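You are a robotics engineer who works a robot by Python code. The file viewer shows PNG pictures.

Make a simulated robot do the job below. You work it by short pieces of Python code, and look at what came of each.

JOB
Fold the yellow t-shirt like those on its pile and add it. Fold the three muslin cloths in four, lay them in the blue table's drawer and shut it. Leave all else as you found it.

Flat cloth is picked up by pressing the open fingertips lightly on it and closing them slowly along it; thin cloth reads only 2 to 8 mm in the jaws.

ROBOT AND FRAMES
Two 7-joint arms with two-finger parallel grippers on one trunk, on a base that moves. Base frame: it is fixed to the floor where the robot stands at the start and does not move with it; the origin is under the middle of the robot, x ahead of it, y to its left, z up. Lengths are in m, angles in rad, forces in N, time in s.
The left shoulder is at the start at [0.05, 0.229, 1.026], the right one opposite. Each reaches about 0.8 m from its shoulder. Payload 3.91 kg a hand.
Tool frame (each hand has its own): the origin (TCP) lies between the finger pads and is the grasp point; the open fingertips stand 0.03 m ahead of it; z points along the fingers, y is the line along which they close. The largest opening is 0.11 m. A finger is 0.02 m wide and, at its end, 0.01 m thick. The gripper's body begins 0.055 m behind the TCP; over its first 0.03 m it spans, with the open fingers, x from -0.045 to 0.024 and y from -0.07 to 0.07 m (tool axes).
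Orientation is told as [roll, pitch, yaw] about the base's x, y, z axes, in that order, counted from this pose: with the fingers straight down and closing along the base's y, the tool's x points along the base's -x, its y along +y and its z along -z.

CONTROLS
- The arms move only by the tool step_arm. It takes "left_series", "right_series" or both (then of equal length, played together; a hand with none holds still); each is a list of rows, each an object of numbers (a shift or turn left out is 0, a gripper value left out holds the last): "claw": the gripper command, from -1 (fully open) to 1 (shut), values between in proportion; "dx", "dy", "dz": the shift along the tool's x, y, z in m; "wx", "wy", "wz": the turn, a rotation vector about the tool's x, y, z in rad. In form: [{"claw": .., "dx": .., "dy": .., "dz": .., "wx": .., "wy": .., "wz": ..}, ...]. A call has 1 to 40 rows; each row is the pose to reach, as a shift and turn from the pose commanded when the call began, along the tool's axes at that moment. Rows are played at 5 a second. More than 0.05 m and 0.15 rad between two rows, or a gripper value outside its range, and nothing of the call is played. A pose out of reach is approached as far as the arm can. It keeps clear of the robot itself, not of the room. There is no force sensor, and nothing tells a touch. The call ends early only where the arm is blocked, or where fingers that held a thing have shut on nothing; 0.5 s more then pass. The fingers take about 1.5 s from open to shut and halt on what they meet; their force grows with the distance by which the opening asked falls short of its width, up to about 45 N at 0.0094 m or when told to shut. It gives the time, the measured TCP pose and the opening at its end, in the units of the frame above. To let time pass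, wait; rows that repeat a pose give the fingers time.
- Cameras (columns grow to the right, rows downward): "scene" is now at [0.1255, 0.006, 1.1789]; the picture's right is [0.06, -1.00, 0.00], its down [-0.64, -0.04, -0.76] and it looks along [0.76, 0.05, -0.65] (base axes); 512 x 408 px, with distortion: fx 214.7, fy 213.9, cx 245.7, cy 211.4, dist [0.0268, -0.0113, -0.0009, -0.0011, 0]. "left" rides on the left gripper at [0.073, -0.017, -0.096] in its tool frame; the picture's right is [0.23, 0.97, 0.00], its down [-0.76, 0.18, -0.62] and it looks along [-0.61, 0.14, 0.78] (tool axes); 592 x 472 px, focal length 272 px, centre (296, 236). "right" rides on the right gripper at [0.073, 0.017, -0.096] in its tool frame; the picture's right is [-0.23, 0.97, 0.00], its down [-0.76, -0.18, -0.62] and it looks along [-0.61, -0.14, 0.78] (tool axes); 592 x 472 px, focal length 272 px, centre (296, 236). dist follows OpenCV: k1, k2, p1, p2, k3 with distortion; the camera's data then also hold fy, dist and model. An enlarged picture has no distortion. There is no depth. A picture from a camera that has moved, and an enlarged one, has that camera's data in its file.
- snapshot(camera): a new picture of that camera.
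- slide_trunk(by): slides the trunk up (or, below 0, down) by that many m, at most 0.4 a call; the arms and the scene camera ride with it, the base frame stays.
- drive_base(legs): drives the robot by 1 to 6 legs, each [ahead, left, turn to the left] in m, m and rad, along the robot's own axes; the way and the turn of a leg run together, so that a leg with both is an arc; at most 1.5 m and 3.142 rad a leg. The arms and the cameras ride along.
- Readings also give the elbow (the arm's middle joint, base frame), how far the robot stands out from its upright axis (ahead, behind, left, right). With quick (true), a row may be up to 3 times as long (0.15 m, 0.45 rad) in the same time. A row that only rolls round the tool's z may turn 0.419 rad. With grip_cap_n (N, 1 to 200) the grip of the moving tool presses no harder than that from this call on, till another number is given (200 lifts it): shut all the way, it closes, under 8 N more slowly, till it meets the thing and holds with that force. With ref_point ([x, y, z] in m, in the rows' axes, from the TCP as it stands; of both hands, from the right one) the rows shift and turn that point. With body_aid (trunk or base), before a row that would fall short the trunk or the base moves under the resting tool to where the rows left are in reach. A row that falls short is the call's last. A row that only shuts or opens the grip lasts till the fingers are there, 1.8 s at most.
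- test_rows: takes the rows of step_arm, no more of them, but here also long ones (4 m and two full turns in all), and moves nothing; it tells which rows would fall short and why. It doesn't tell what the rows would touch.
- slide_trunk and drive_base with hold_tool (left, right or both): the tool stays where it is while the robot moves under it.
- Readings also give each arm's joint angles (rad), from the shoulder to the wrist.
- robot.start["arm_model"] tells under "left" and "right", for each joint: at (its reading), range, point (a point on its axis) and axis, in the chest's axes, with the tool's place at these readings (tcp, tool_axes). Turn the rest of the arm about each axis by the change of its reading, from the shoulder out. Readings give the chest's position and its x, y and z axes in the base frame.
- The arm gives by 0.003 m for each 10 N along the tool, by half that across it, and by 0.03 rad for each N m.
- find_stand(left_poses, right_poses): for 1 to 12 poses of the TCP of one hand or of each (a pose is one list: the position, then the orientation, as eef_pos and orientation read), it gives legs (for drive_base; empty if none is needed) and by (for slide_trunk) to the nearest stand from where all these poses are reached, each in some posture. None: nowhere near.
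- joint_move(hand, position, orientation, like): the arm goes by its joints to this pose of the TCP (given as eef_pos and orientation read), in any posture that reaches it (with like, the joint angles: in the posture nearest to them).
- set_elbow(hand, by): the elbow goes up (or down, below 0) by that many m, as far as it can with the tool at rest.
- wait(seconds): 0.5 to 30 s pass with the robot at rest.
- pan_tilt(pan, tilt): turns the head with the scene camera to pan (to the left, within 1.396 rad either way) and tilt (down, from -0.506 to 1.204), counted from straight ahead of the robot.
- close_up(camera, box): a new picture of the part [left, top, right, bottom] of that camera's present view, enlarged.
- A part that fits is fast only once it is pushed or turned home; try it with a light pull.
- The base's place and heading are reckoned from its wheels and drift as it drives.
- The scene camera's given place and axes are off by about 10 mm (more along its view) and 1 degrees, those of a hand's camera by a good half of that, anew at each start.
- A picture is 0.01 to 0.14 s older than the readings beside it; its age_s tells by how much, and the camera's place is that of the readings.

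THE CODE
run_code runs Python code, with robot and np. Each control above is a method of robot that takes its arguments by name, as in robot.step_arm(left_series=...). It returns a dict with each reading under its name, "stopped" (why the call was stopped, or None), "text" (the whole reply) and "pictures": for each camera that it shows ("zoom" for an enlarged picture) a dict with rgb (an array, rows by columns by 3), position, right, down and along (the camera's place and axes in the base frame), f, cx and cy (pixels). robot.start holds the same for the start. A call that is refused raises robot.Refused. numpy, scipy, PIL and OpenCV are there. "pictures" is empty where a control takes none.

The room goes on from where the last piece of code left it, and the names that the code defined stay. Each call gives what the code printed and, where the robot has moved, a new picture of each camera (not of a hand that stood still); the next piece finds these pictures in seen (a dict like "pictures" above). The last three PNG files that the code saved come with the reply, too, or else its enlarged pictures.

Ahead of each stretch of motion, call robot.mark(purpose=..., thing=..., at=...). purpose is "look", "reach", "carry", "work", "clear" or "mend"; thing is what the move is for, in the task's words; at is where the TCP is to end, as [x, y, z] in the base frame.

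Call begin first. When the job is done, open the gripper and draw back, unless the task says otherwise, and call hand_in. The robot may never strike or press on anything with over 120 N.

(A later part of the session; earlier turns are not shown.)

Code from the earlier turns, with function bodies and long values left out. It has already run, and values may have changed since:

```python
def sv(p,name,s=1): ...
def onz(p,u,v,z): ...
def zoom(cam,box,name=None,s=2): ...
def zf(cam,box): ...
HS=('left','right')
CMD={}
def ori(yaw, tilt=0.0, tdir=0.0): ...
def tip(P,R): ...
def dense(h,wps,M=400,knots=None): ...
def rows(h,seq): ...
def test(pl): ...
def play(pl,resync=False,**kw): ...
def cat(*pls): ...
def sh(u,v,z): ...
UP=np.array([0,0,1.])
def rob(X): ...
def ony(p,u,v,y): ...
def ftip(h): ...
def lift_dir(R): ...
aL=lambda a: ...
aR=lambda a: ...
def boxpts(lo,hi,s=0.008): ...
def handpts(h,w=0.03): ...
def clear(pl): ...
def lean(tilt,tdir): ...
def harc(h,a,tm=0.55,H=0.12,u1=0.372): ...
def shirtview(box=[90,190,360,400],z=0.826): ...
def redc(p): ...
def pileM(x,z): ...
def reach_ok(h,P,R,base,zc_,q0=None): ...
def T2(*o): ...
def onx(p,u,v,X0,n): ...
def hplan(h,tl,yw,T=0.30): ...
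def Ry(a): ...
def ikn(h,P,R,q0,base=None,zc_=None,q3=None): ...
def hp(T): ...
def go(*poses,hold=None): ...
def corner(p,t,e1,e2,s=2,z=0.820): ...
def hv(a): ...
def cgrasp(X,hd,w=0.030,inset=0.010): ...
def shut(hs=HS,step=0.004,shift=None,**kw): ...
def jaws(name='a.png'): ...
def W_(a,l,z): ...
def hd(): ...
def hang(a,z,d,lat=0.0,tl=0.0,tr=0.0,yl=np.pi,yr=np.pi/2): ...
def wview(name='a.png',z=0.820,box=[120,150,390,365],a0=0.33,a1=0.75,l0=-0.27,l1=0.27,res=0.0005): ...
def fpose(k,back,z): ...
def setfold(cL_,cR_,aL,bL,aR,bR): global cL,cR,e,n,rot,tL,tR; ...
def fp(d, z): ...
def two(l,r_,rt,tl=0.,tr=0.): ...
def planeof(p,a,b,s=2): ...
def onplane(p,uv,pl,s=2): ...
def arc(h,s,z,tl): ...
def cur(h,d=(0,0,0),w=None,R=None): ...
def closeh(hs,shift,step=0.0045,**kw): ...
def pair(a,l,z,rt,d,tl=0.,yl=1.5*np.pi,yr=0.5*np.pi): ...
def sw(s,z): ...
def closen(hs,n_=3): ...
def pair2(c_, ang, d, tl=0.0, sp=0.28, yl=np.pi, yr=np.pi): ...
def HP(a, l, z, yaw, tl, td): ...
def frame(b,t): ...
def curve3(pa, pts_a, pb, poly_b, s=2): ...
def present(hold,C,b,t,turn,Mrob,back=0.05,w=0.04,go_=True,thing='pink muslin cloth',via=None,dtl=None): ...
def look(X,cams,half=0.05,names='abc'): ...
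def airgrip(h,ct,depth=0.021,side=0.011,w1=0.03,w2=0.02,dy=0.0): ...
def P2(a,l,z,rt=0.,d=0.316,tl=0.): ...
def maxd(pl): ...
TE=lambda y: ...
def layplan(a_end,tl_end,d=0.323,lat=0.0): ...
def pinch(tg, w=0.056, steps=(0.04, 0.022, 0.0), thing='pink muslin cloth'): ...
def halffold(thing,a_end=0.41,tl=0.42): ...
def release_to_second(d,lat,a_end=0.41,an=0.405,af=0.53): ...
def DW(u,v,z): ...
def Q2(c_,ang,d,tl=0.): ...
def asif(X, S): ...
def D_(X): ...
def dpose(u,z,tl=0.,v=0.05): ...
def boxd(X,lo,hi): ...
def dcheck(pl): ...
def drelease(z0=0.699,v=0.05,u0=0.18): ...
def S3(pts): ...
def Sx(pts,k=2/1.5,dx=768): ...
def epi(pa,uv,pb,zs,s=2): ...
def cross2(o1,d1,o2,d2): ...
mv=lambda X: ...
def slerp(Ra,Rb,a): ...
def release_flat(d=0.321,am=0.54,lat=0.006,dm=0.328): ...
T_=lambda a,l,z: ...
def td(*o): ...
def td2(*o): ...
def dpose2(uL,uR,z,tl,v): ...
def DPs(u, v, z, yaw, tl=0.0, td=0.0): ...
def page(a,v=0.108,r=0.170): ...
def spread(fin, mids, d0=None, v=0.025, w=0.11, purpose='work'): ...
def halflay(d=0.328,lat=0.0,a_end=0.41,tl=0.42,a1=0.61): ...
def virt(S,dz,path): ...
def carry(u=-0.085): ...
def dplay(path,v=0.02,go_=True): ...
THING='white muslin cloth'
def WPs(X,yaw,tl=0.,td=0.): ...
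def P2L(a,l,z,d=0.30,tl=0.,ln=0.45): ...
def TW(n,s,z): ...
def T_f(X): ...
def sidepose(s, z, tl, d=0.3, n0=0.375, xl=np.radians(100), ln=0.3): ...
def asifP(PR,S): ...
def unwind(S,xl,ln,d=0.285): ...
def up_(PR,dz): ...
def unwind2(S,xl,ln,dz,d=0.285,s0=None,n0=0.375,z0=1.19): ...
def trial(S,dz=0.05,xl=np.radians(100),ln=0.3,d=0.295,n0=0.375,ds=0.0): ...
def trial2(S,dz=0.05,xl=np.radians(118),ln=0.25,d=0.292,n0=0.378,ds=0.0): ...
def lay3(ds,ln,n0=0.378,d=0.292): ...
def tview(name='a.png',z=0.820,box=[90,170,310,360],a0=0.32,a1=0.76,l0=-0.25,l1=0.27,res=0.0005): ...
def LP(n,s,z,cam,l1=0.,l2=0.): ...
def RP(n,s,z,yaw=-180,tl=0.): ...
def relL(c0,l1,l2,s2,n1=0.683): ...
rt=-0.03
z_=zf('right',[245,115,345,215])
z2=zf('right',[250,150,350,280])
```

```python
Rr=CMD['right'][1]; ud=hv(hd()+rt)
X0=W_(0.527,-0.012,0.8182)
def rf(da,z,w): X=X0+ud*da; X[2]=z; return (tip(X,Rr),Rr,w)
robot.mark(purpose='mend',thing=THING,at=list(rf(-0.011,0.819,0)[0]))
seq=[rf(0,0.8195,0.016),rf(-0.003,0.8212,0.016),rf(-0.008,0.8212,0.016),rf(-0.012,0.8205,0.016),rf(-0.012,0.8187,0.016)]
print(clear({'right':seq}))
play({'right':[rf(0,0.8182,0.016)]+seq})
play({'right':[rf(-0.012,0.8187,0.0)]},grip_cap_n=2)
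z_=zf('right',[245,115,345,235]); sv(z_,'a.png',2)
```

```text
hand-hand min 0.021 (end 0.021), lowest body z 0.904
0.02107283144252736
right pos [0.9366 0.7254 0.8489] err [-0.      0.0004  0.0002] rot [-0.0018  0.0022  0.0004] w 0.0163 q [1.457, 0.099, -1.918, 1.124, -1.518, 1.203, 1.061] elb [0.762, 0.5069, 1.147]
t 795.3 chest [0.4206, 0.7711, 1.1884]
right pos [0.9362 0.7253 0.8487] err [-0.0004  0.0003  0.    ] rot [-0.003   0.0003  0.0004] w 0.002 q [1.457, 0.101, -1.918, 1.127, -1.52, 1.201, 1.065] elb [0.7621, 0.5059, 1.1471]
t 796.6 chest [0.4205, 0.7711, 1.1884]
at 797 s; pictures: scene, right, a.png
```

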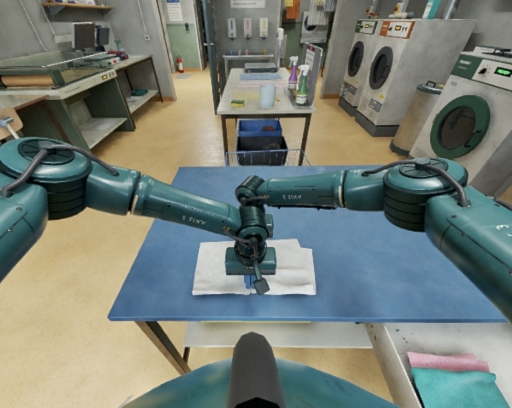

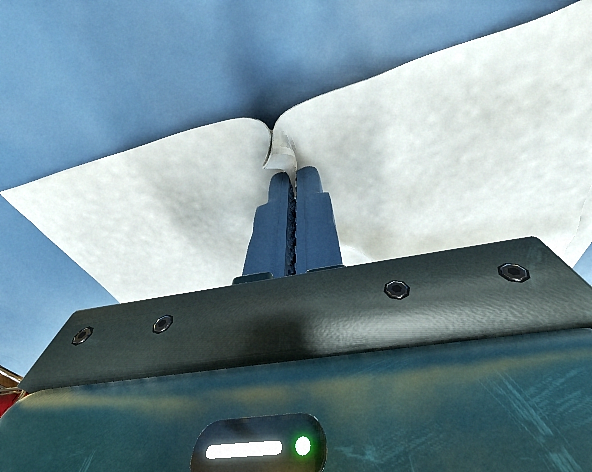

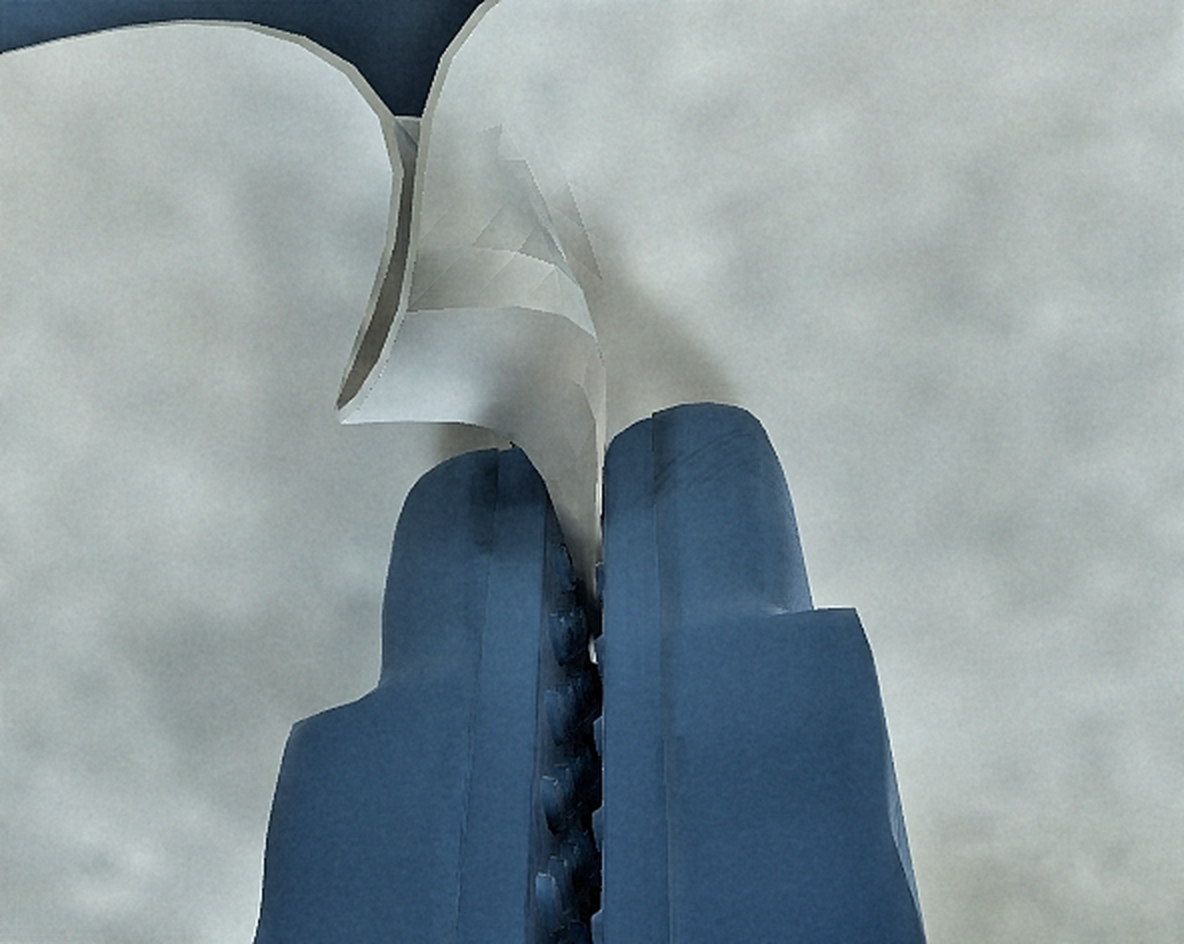

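```python
play({'right':[rf(-0.012,0.8187,0.0)]},grip_cap_n=200)
robot.mark(purpose='work',thing=THING,at=list(CMD['right'][0]+0.02*UP))
play({h:[cur(h,(0,0,0.008)),cur(h,(0,0,0.018))] for h in HS})
z_=zf('right',[225,85,365,225]); sv(z_,'a.png',2)
zoom('scene',[170,215,335,315],'b.png',2)
```

```text
right pos [0.9358 0.7254 0.8488] err [-0.0008  0.0004  0.0001] rot [-0.003   0.0003  0.0004] w 0.002 q [1.459, 0.101, -1.92, 1.129, -1.52, 1.201, 1.065] elb [0.7621, 0.5059, 1.1471]
t 797.3 chest [0.4206, 0.7711, 1.1884]
left pos [0.8256 0.7357 0.8673] err [-0.0005 -0.0001  0.0001] rot [ 0.002  -0.0002  0.003 ] w 0.0022 q [1.621, 0.14, -2.054, 1.628, -1.545, 1.094, -1.695] elb [0.797, 1.0011, 1.195]
right pos [0.936  0.7251 0.8665] err [-0.0006  0.0001 -0.0002] rot [-0.003   0.0003  0.0004] w 0.002 q [1.491, 0.115, -1.906, 1.162, -1.508, 1.227, 1.077] elb [0.7621, 0.5018, 1.1571]
t 798.0 chest [0.4208, 0.7711, 1.1884]
at 798 s; pictures: scene, right, left, a.png, b.png
```

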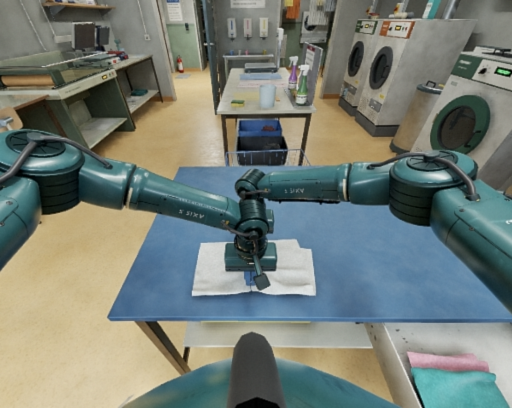

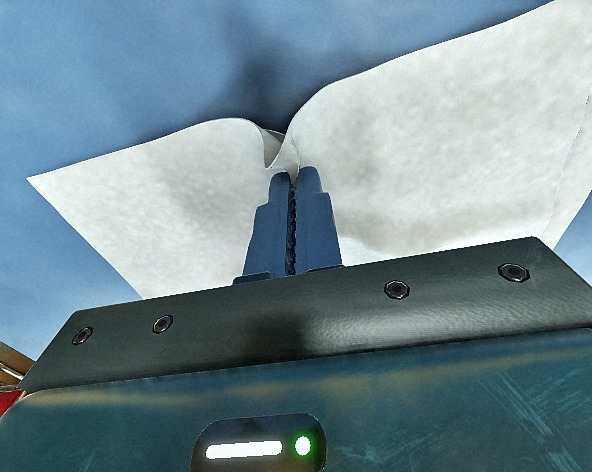

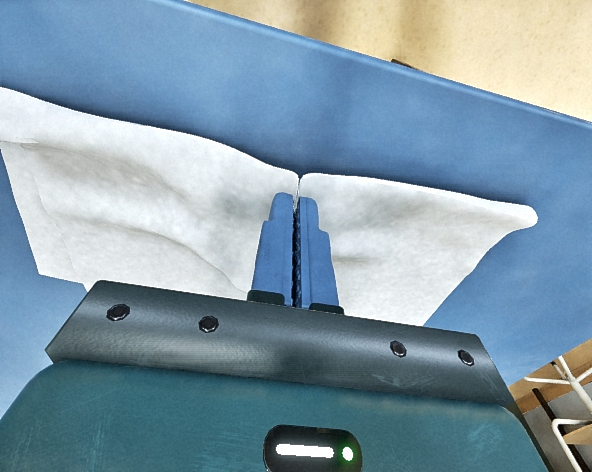

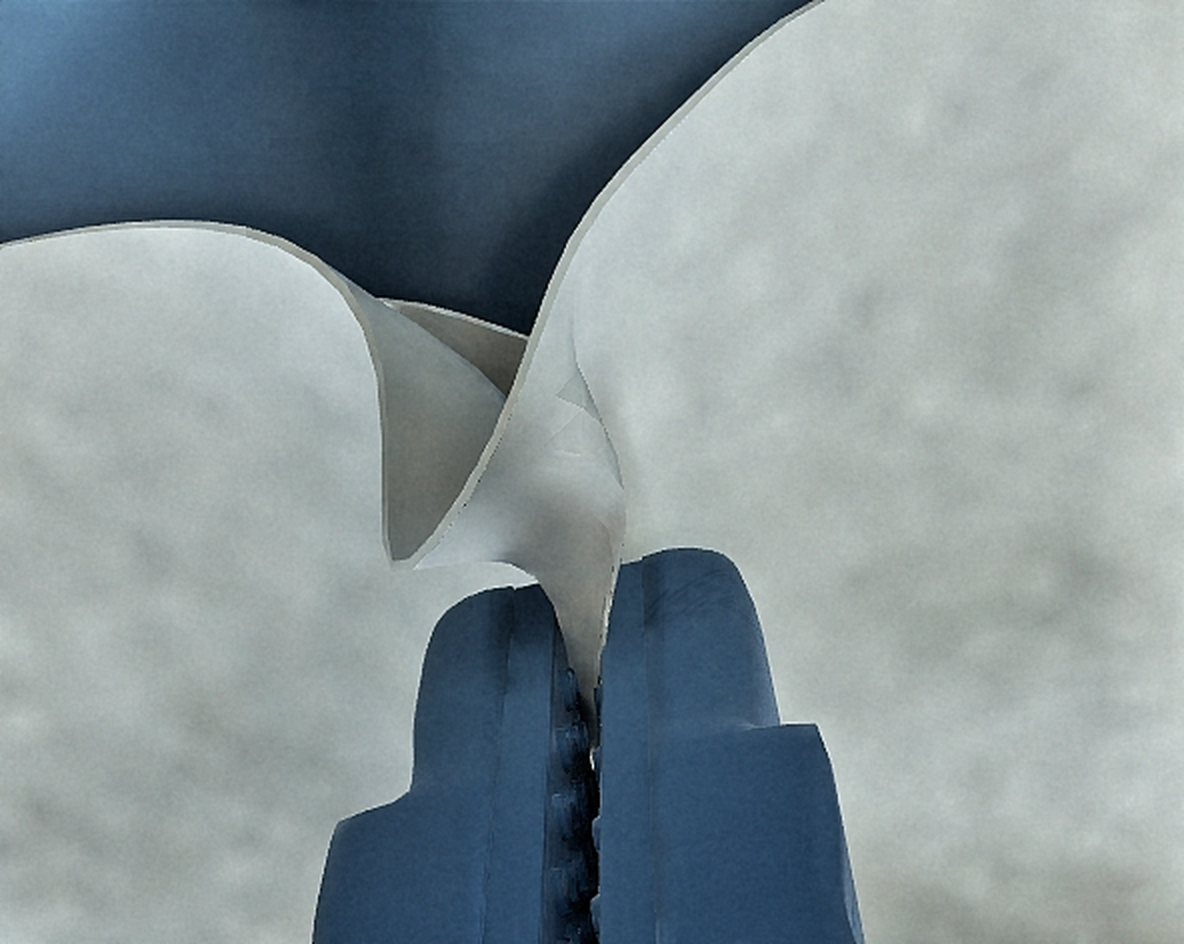

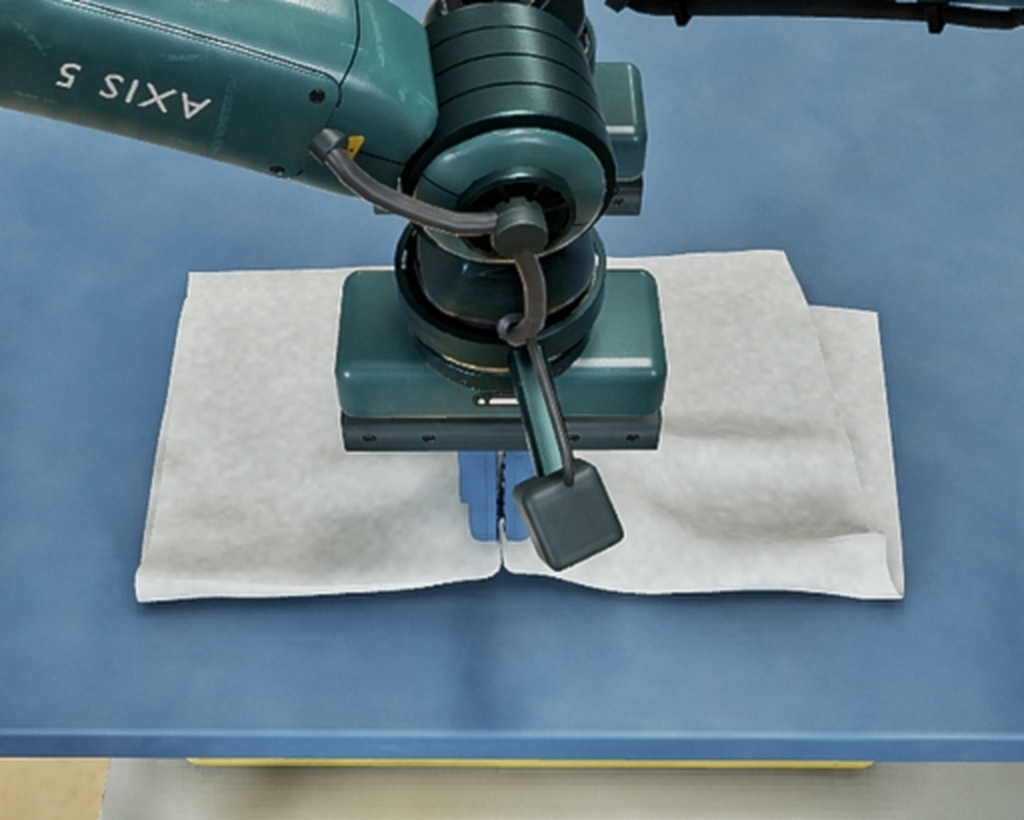

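```python
Lp=cur('left',(0,0,-0.016))
robot.mark(purpose='mend',thing=THING,at=list(rf(-0.006,0.8183,0)[0]))
Ls=[cur('left',(0,0,-0.006)),cur('left',(0,0,-0.012)),Lp,Lp,Lp]
Rs=[rf(-0.012,0.831,0.0),rf(-0.012,0.826,0.008),rf(-0.010,0.823,0.016),rf(-0.007,0.8215,0.018),rf(-0.006,0.8183,0.018)]
play({'left':Ls,'right':Rs})
z_=zf('right',[205,85,385,245]); sv(z_,'b.png',2)
play({'right':[rf(-0.006,0.8183,g) for g in (0.032,0.046,0.06)]})
z_=zf('right',[185,75,405,255]); sv(z_,'a.png',2)
zoom('scene',[170,215,335,315],'c.png',2)
```

```text
left pos [0.8259 0.7358 0.8519] err [-0.0002  0.      0.0007] rot [ 0.002  -0.0002  0.003 ] w 0.0022 q [1.595, 0.127, -2.079, 1.606, -1.564, 1.066, -1.695] elb [0.7971, 0.998, 1.187]
right pos [0.9425 0.7242 0.8489] err [-0.0001 -0.0003  0.0006] rot [-0.003   0.0003  0.0004] w 0.0182 q [1.45, 0.089, -1.913, 1.087, -1.515, 1.208, 1.037] elb [0.7621, 0.5099, 1.145]
t 799.3 chest [0.4206, 0.7713, 1.1893]
right pos [0.9424 0.7246 0.8488] err [-0.0002  0.0001  0.0005] rot [-0.0043 -0.0026 -0.0006] w 0.0597 q [1.45, 0.089, -1.913, 1.091, -1.518, 1.204, 1.04] elb [0.7621, 0.5099, 1.145]
t 800.8 chest [0.4206, 0.7713, 1.1892]
at 801 s; pictures: scene, right, left, b.png, a.png, c.png
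```

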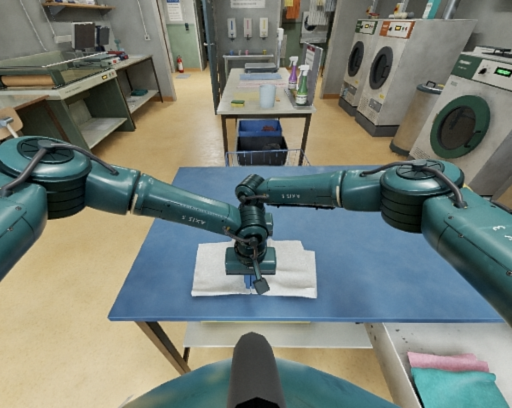

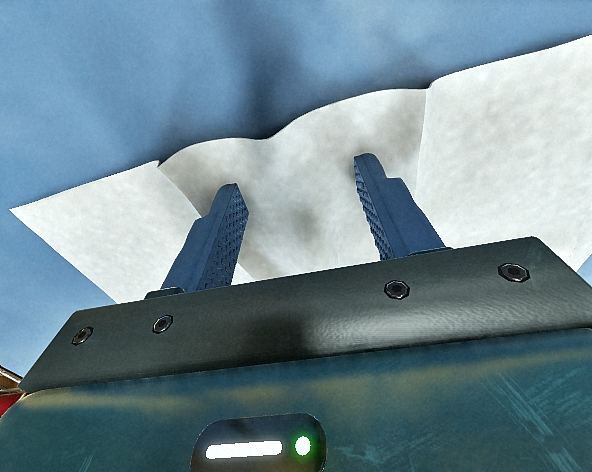

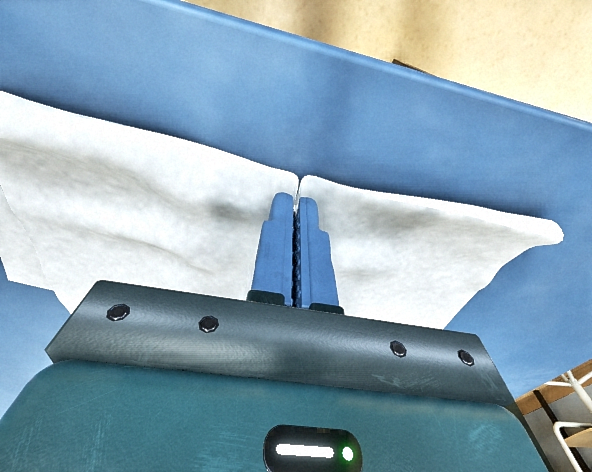

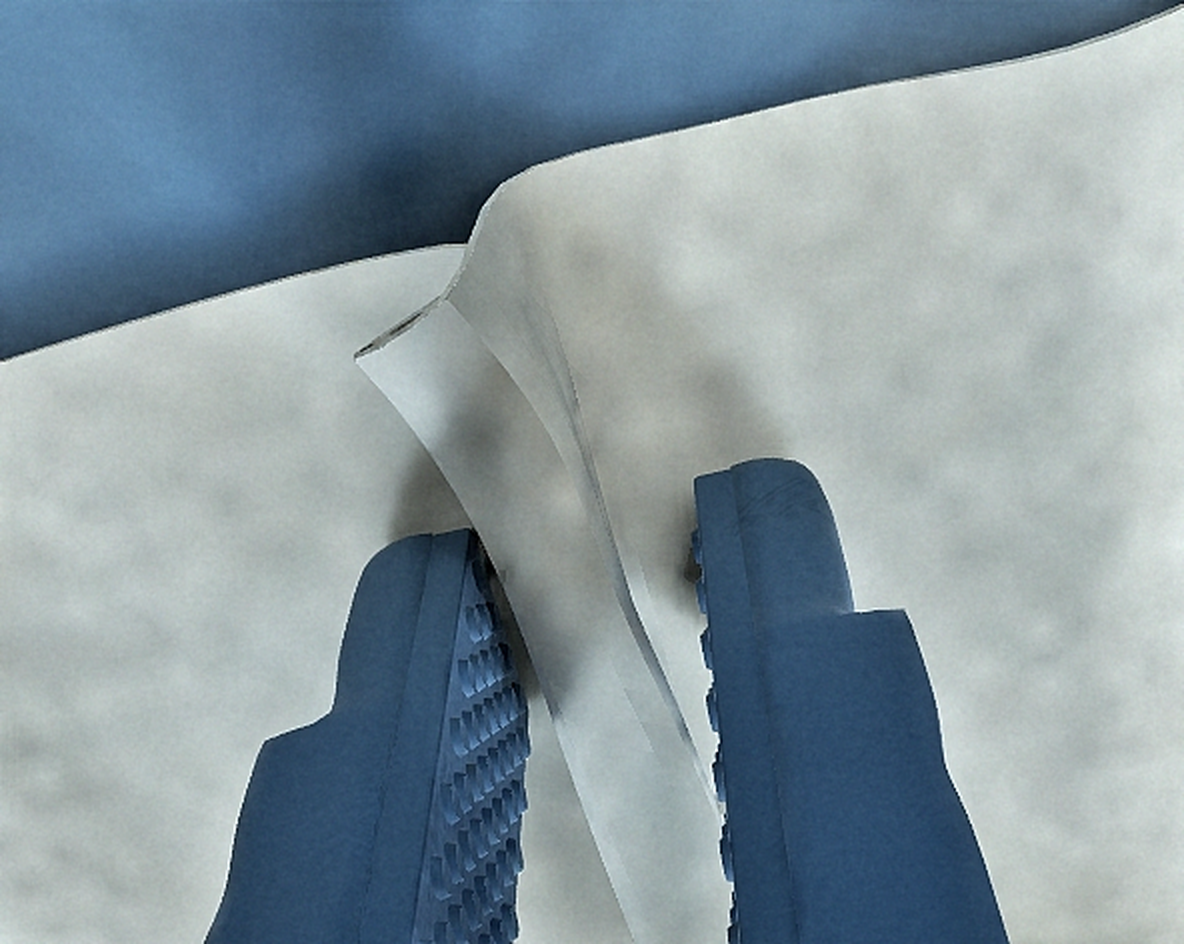

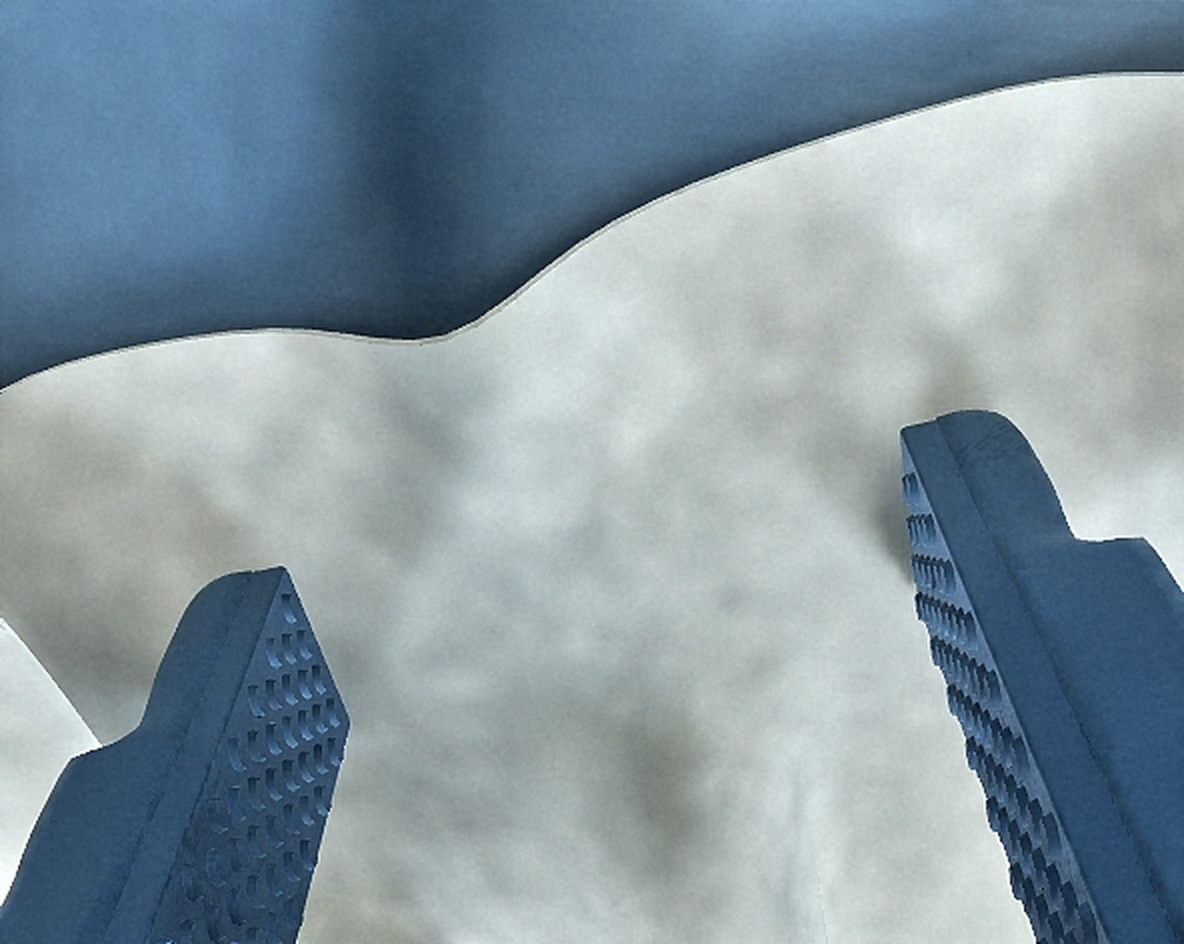

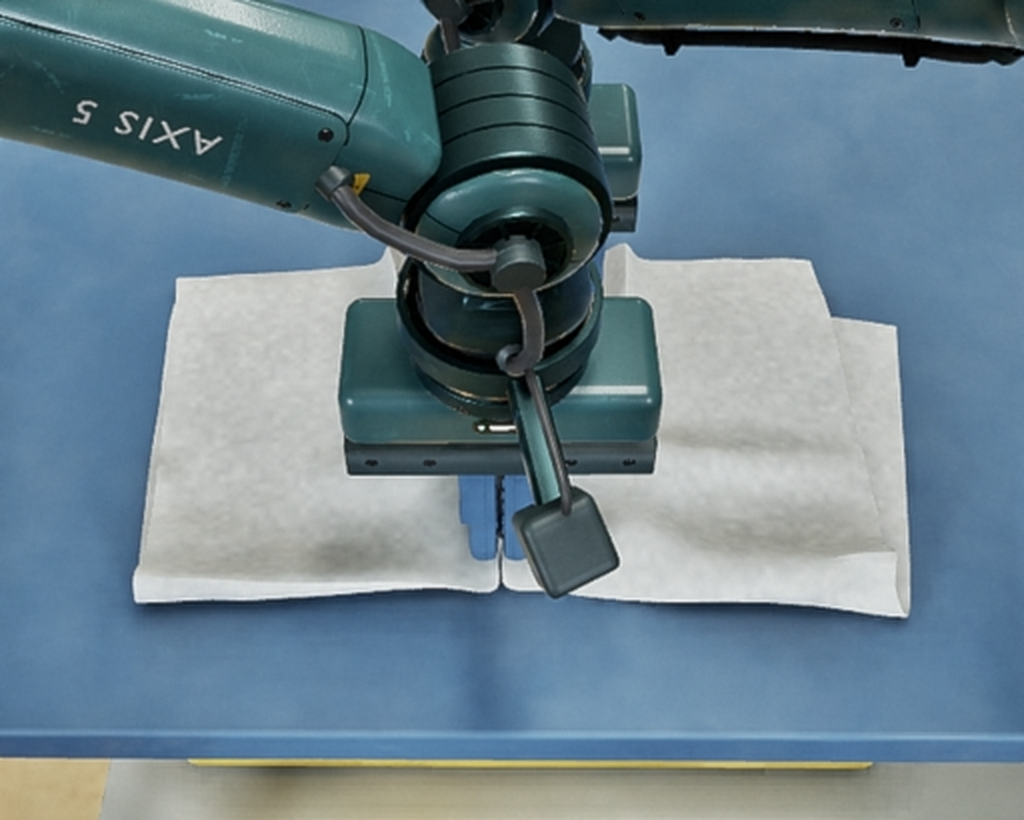

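```python
robot.mark(purpose='mend',thing=THING,at=list(rf(-0.006,0.817,0)[0]))
play({'right':[rf(-0.006,0.8168,0.06)]+[rf(-0.006,0.8168,g) for g in (0.046,0.032,0.017)]})
z_=zf('right',[215,85,375,245]); sv(z_,'a.png',2)
zoom('scene',[170,215,335,315],'c.png',2)
```

```text
right pos [0.9424 0.725  0.8488] err [-0.0002  0.0005  0.002 ] rot [-0.0027 -0.0068 -0.0006] w 0.0168 q [1.452, 0.091, -1.913, 1.096, -1.522, 1.201, 1.044] elb [0.762, 0.509, 1.1451]
t 803.1 chest [0.4204, 0.7713, 1.1892]
at 803 s; pictures: scene, right, a.png, c.png
```

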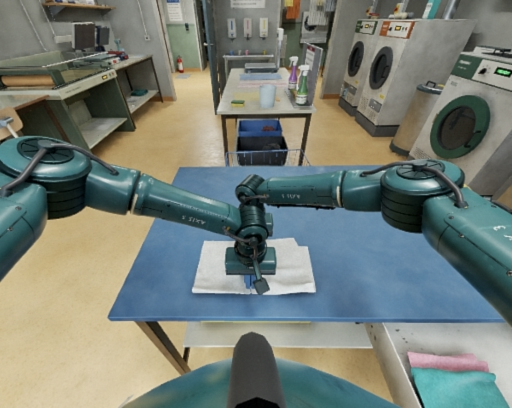

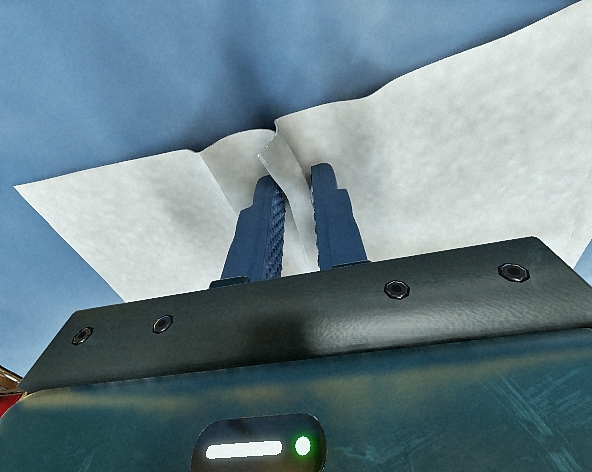

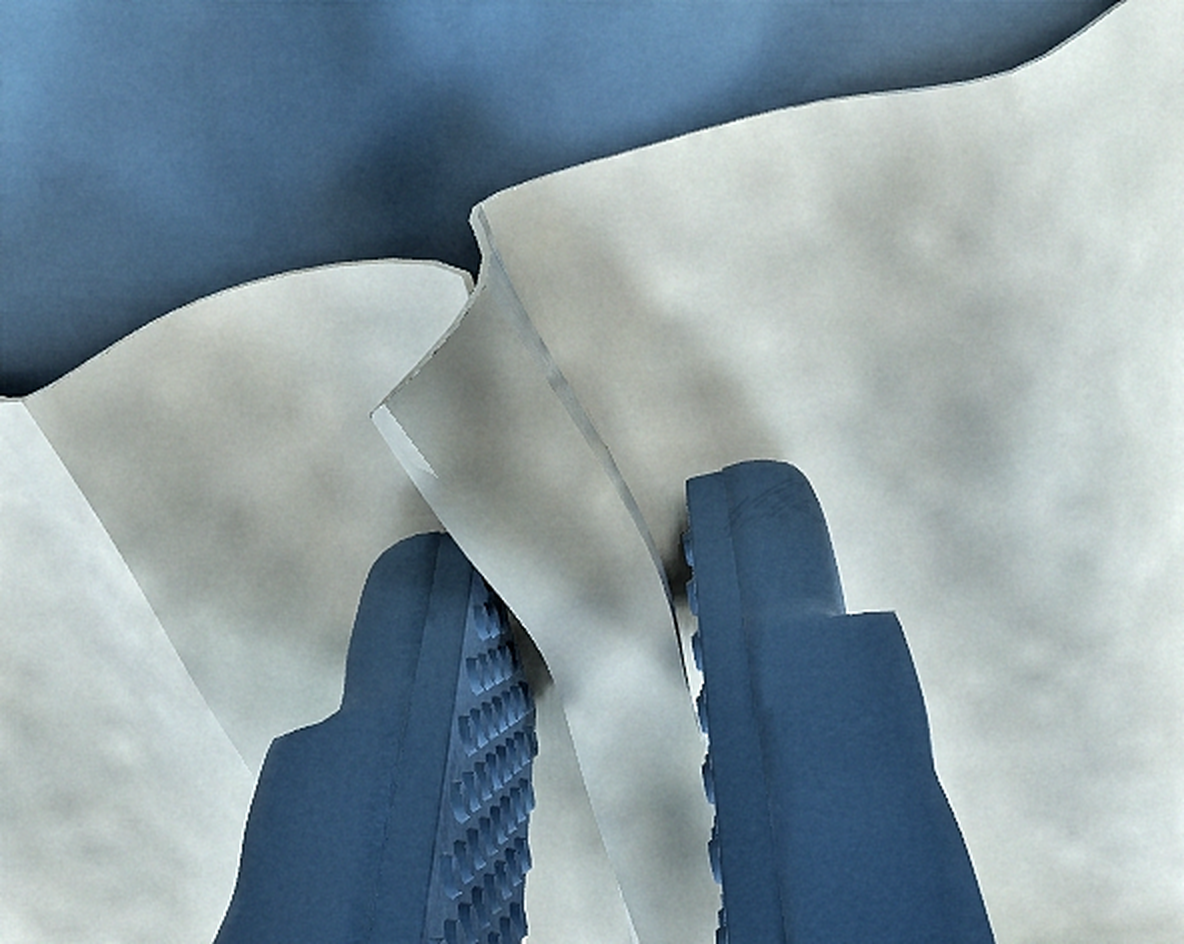

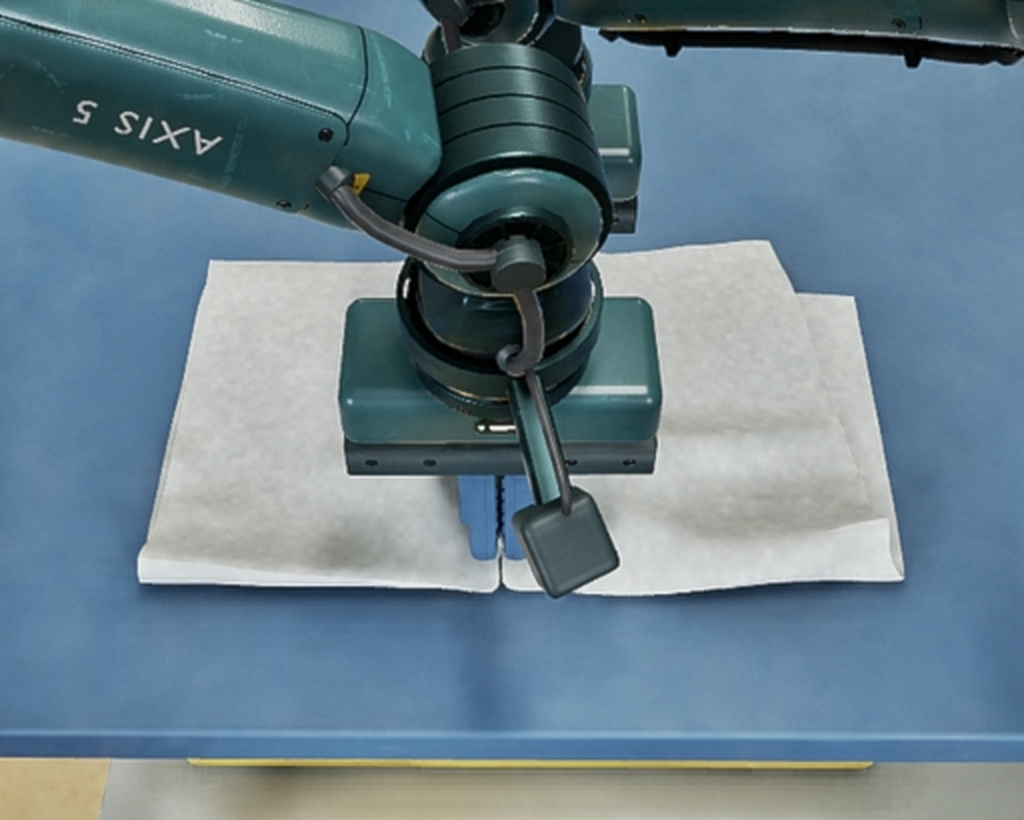

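```python
play({'right':[rf(-0.006,0.817,0.0)]})
z_=zf('right',[235,105,355,225]); sv(z_,'a.png',2)
zoom('scene',[170,215,335,315],'c.png',2)
```

```text
right pos [0.9425 0.7251 0.8489] err [-0.0001  0.0006  0.0019] rot [ 0.0017 -0.0032  0.0014] w 0.0025 q [1.45, 0.091, -1.911, 1.091, -1.517, 1.203, 1.037] elb [0.762, 0.509, 1.1451]
t 808.3 chest [0.4204, 0.7714, 1.1892]
at 808 s; pictures: scene, right, a.png, c.png
```

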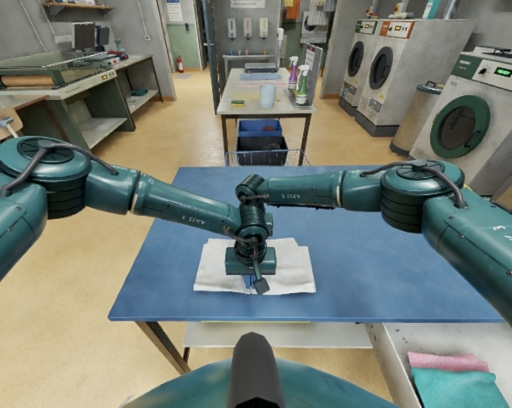

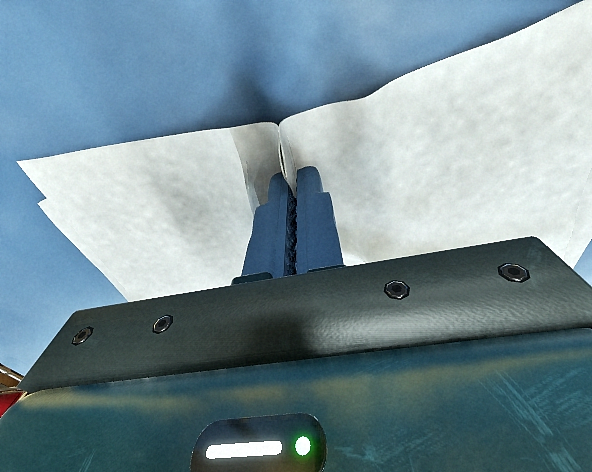

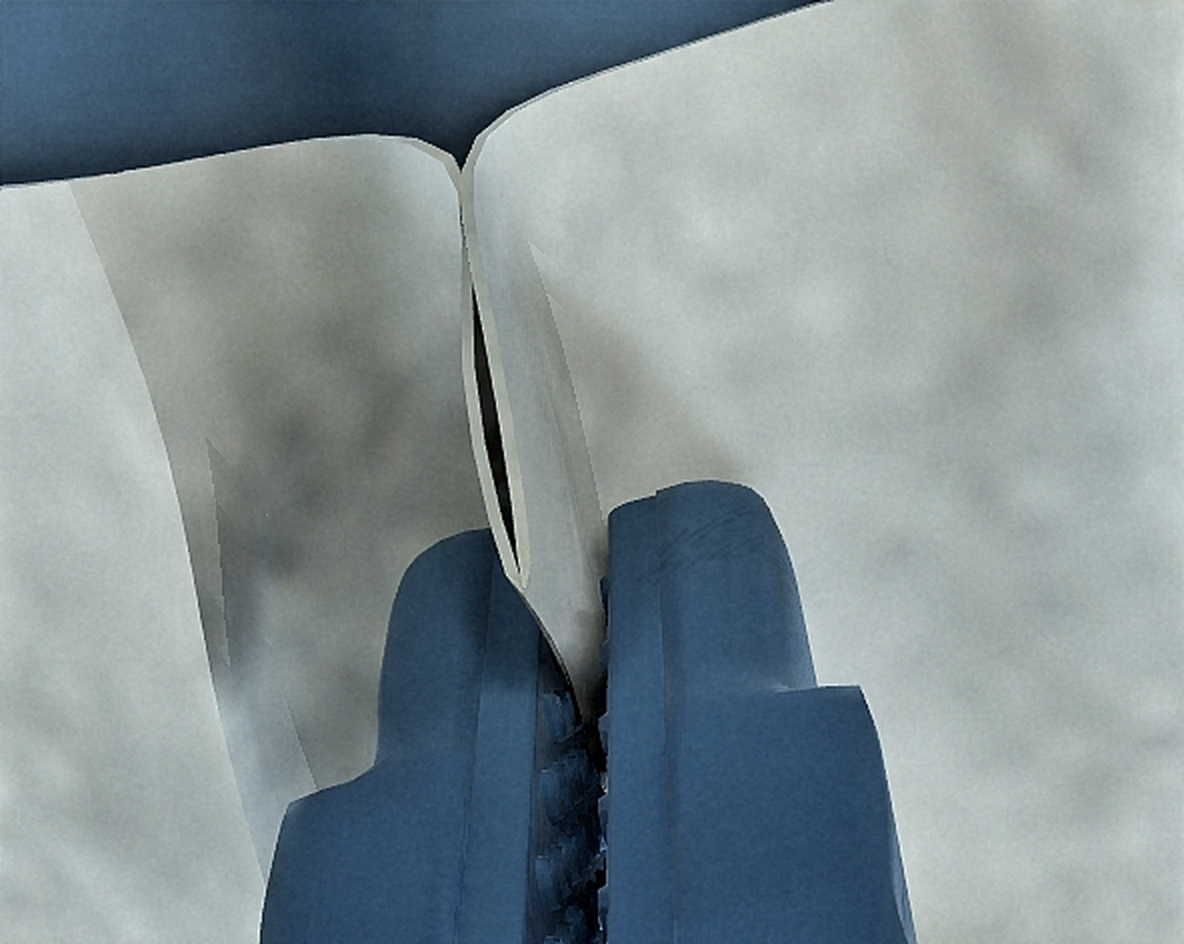

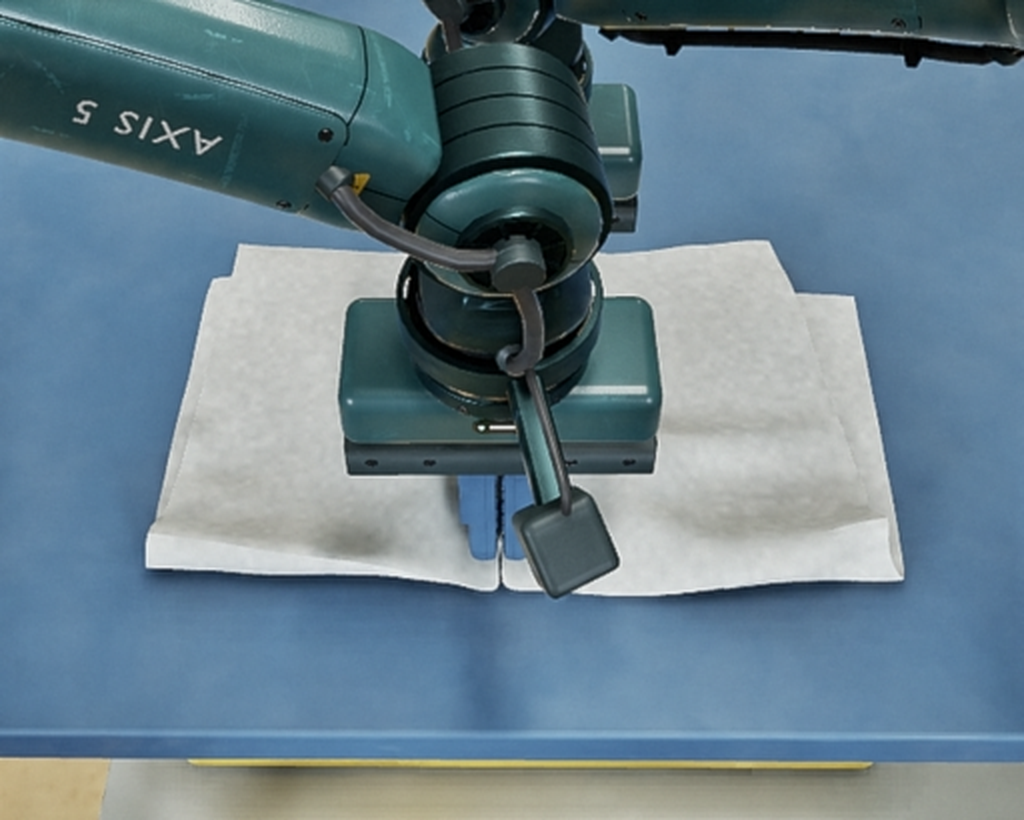

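```python
robot.mark(purpose='work',thing=THING,at=list(CMD['right'][0]+0.028*UP))
play({'left':[cur('left',(0,0,0.009)),cur('left',(0,0,0.024))],'right':[cur('right',(0,0,0.012)),cur('right',(0,0,0.027))]})
z_=zf('right',[205,65,385,225]); sv(z_,'a.png',2)
zoom('scene',[170,215,335,315],'b.png',2)
```

```text
left pos [0.8259 0.736  0.876 ] err [-0.0002  0.0002  0.0008] rot [ 0.0018 -0.0022  0.003 ] w 0.0022 q [1.639, 0.145, -2.047, 1.641, -1.532, 1.103, -1.695] elb [0.7959, 1.0031, 1.2009]
right pos [0.9422 0.7251 0.8743] err [-0.0004  0.0006  0.0003] rot [-0.0002 -0.002  -0.0006] w 0.0025 q [1.497, 0.11, -1.892, 1.138, -1.501, 1.241, 1.056] elb [0.7628, 0.5041, 1.1601]
t 809.3 chest [0.4208, 0.7713, 1.1892]
at 809 s; pictures: scene, right, left, a.png, b.png
```

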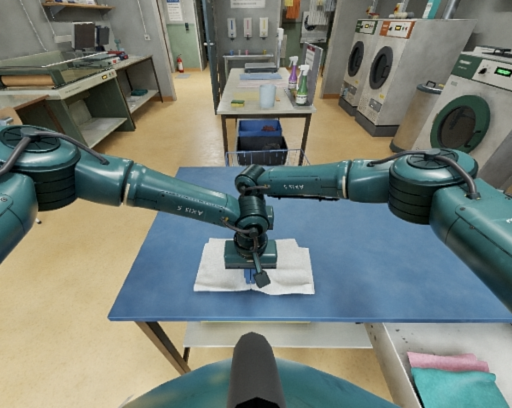

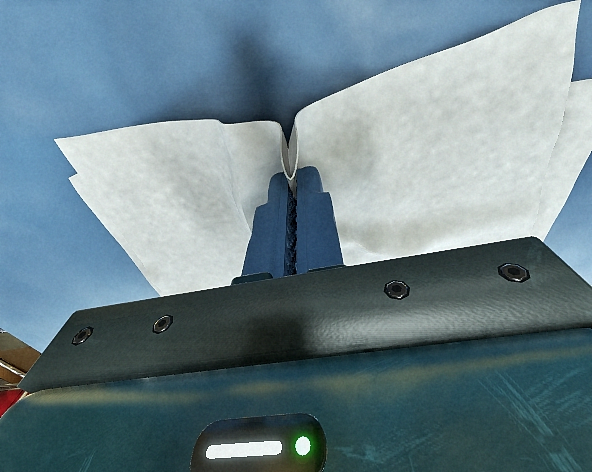

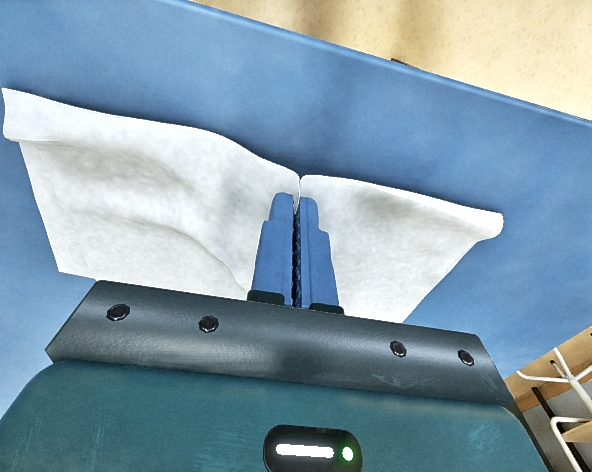

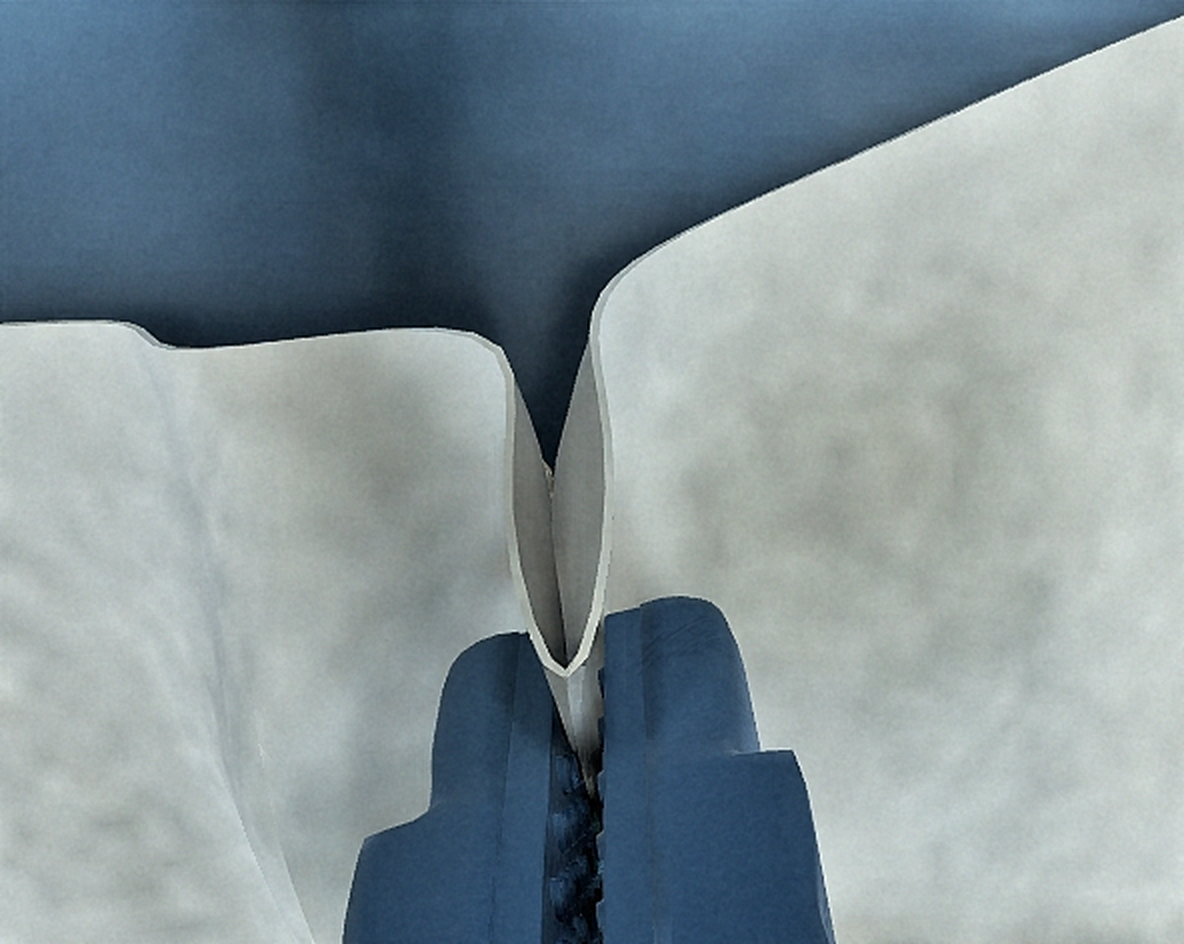

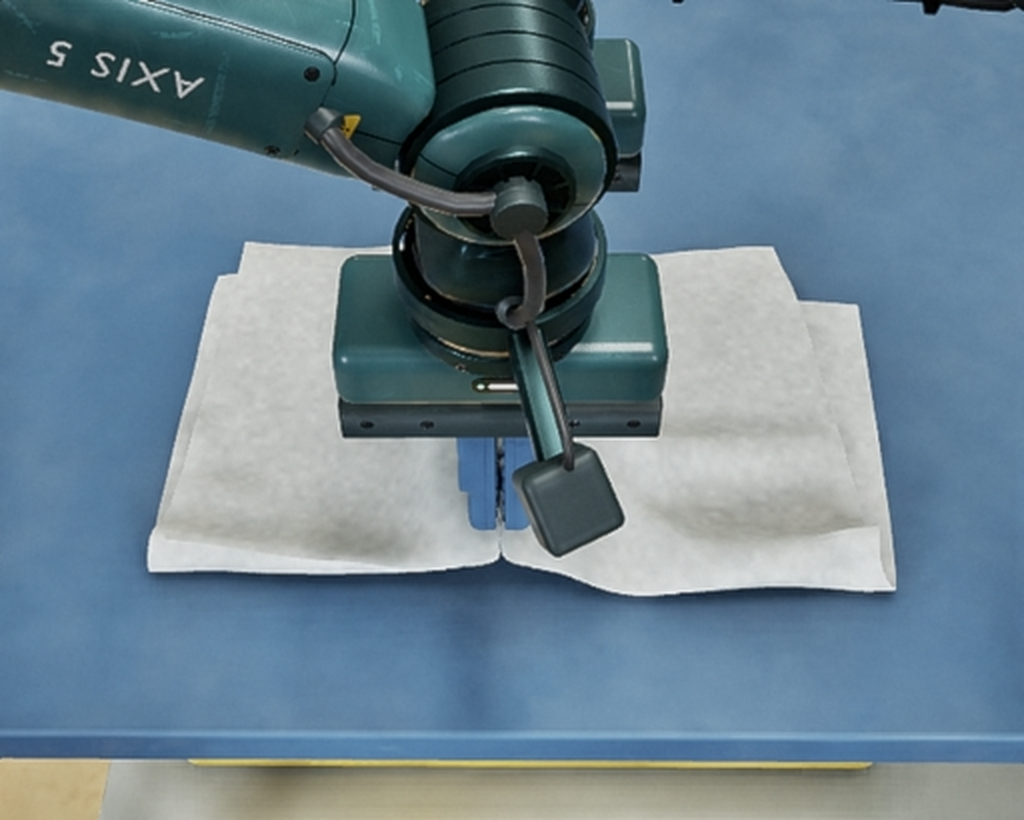

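```python
z_=zf('right',[262,118,318,178]); sv(z_,'a.png',2)
print([rob(ftip(h)) for h in HS])
```

```text
[array([ 0.404 , -0.008 ,  0.8452]), array([ 0.521 , -0.0118,  0.844 ])]
at 809 s; pictures: a.png
```

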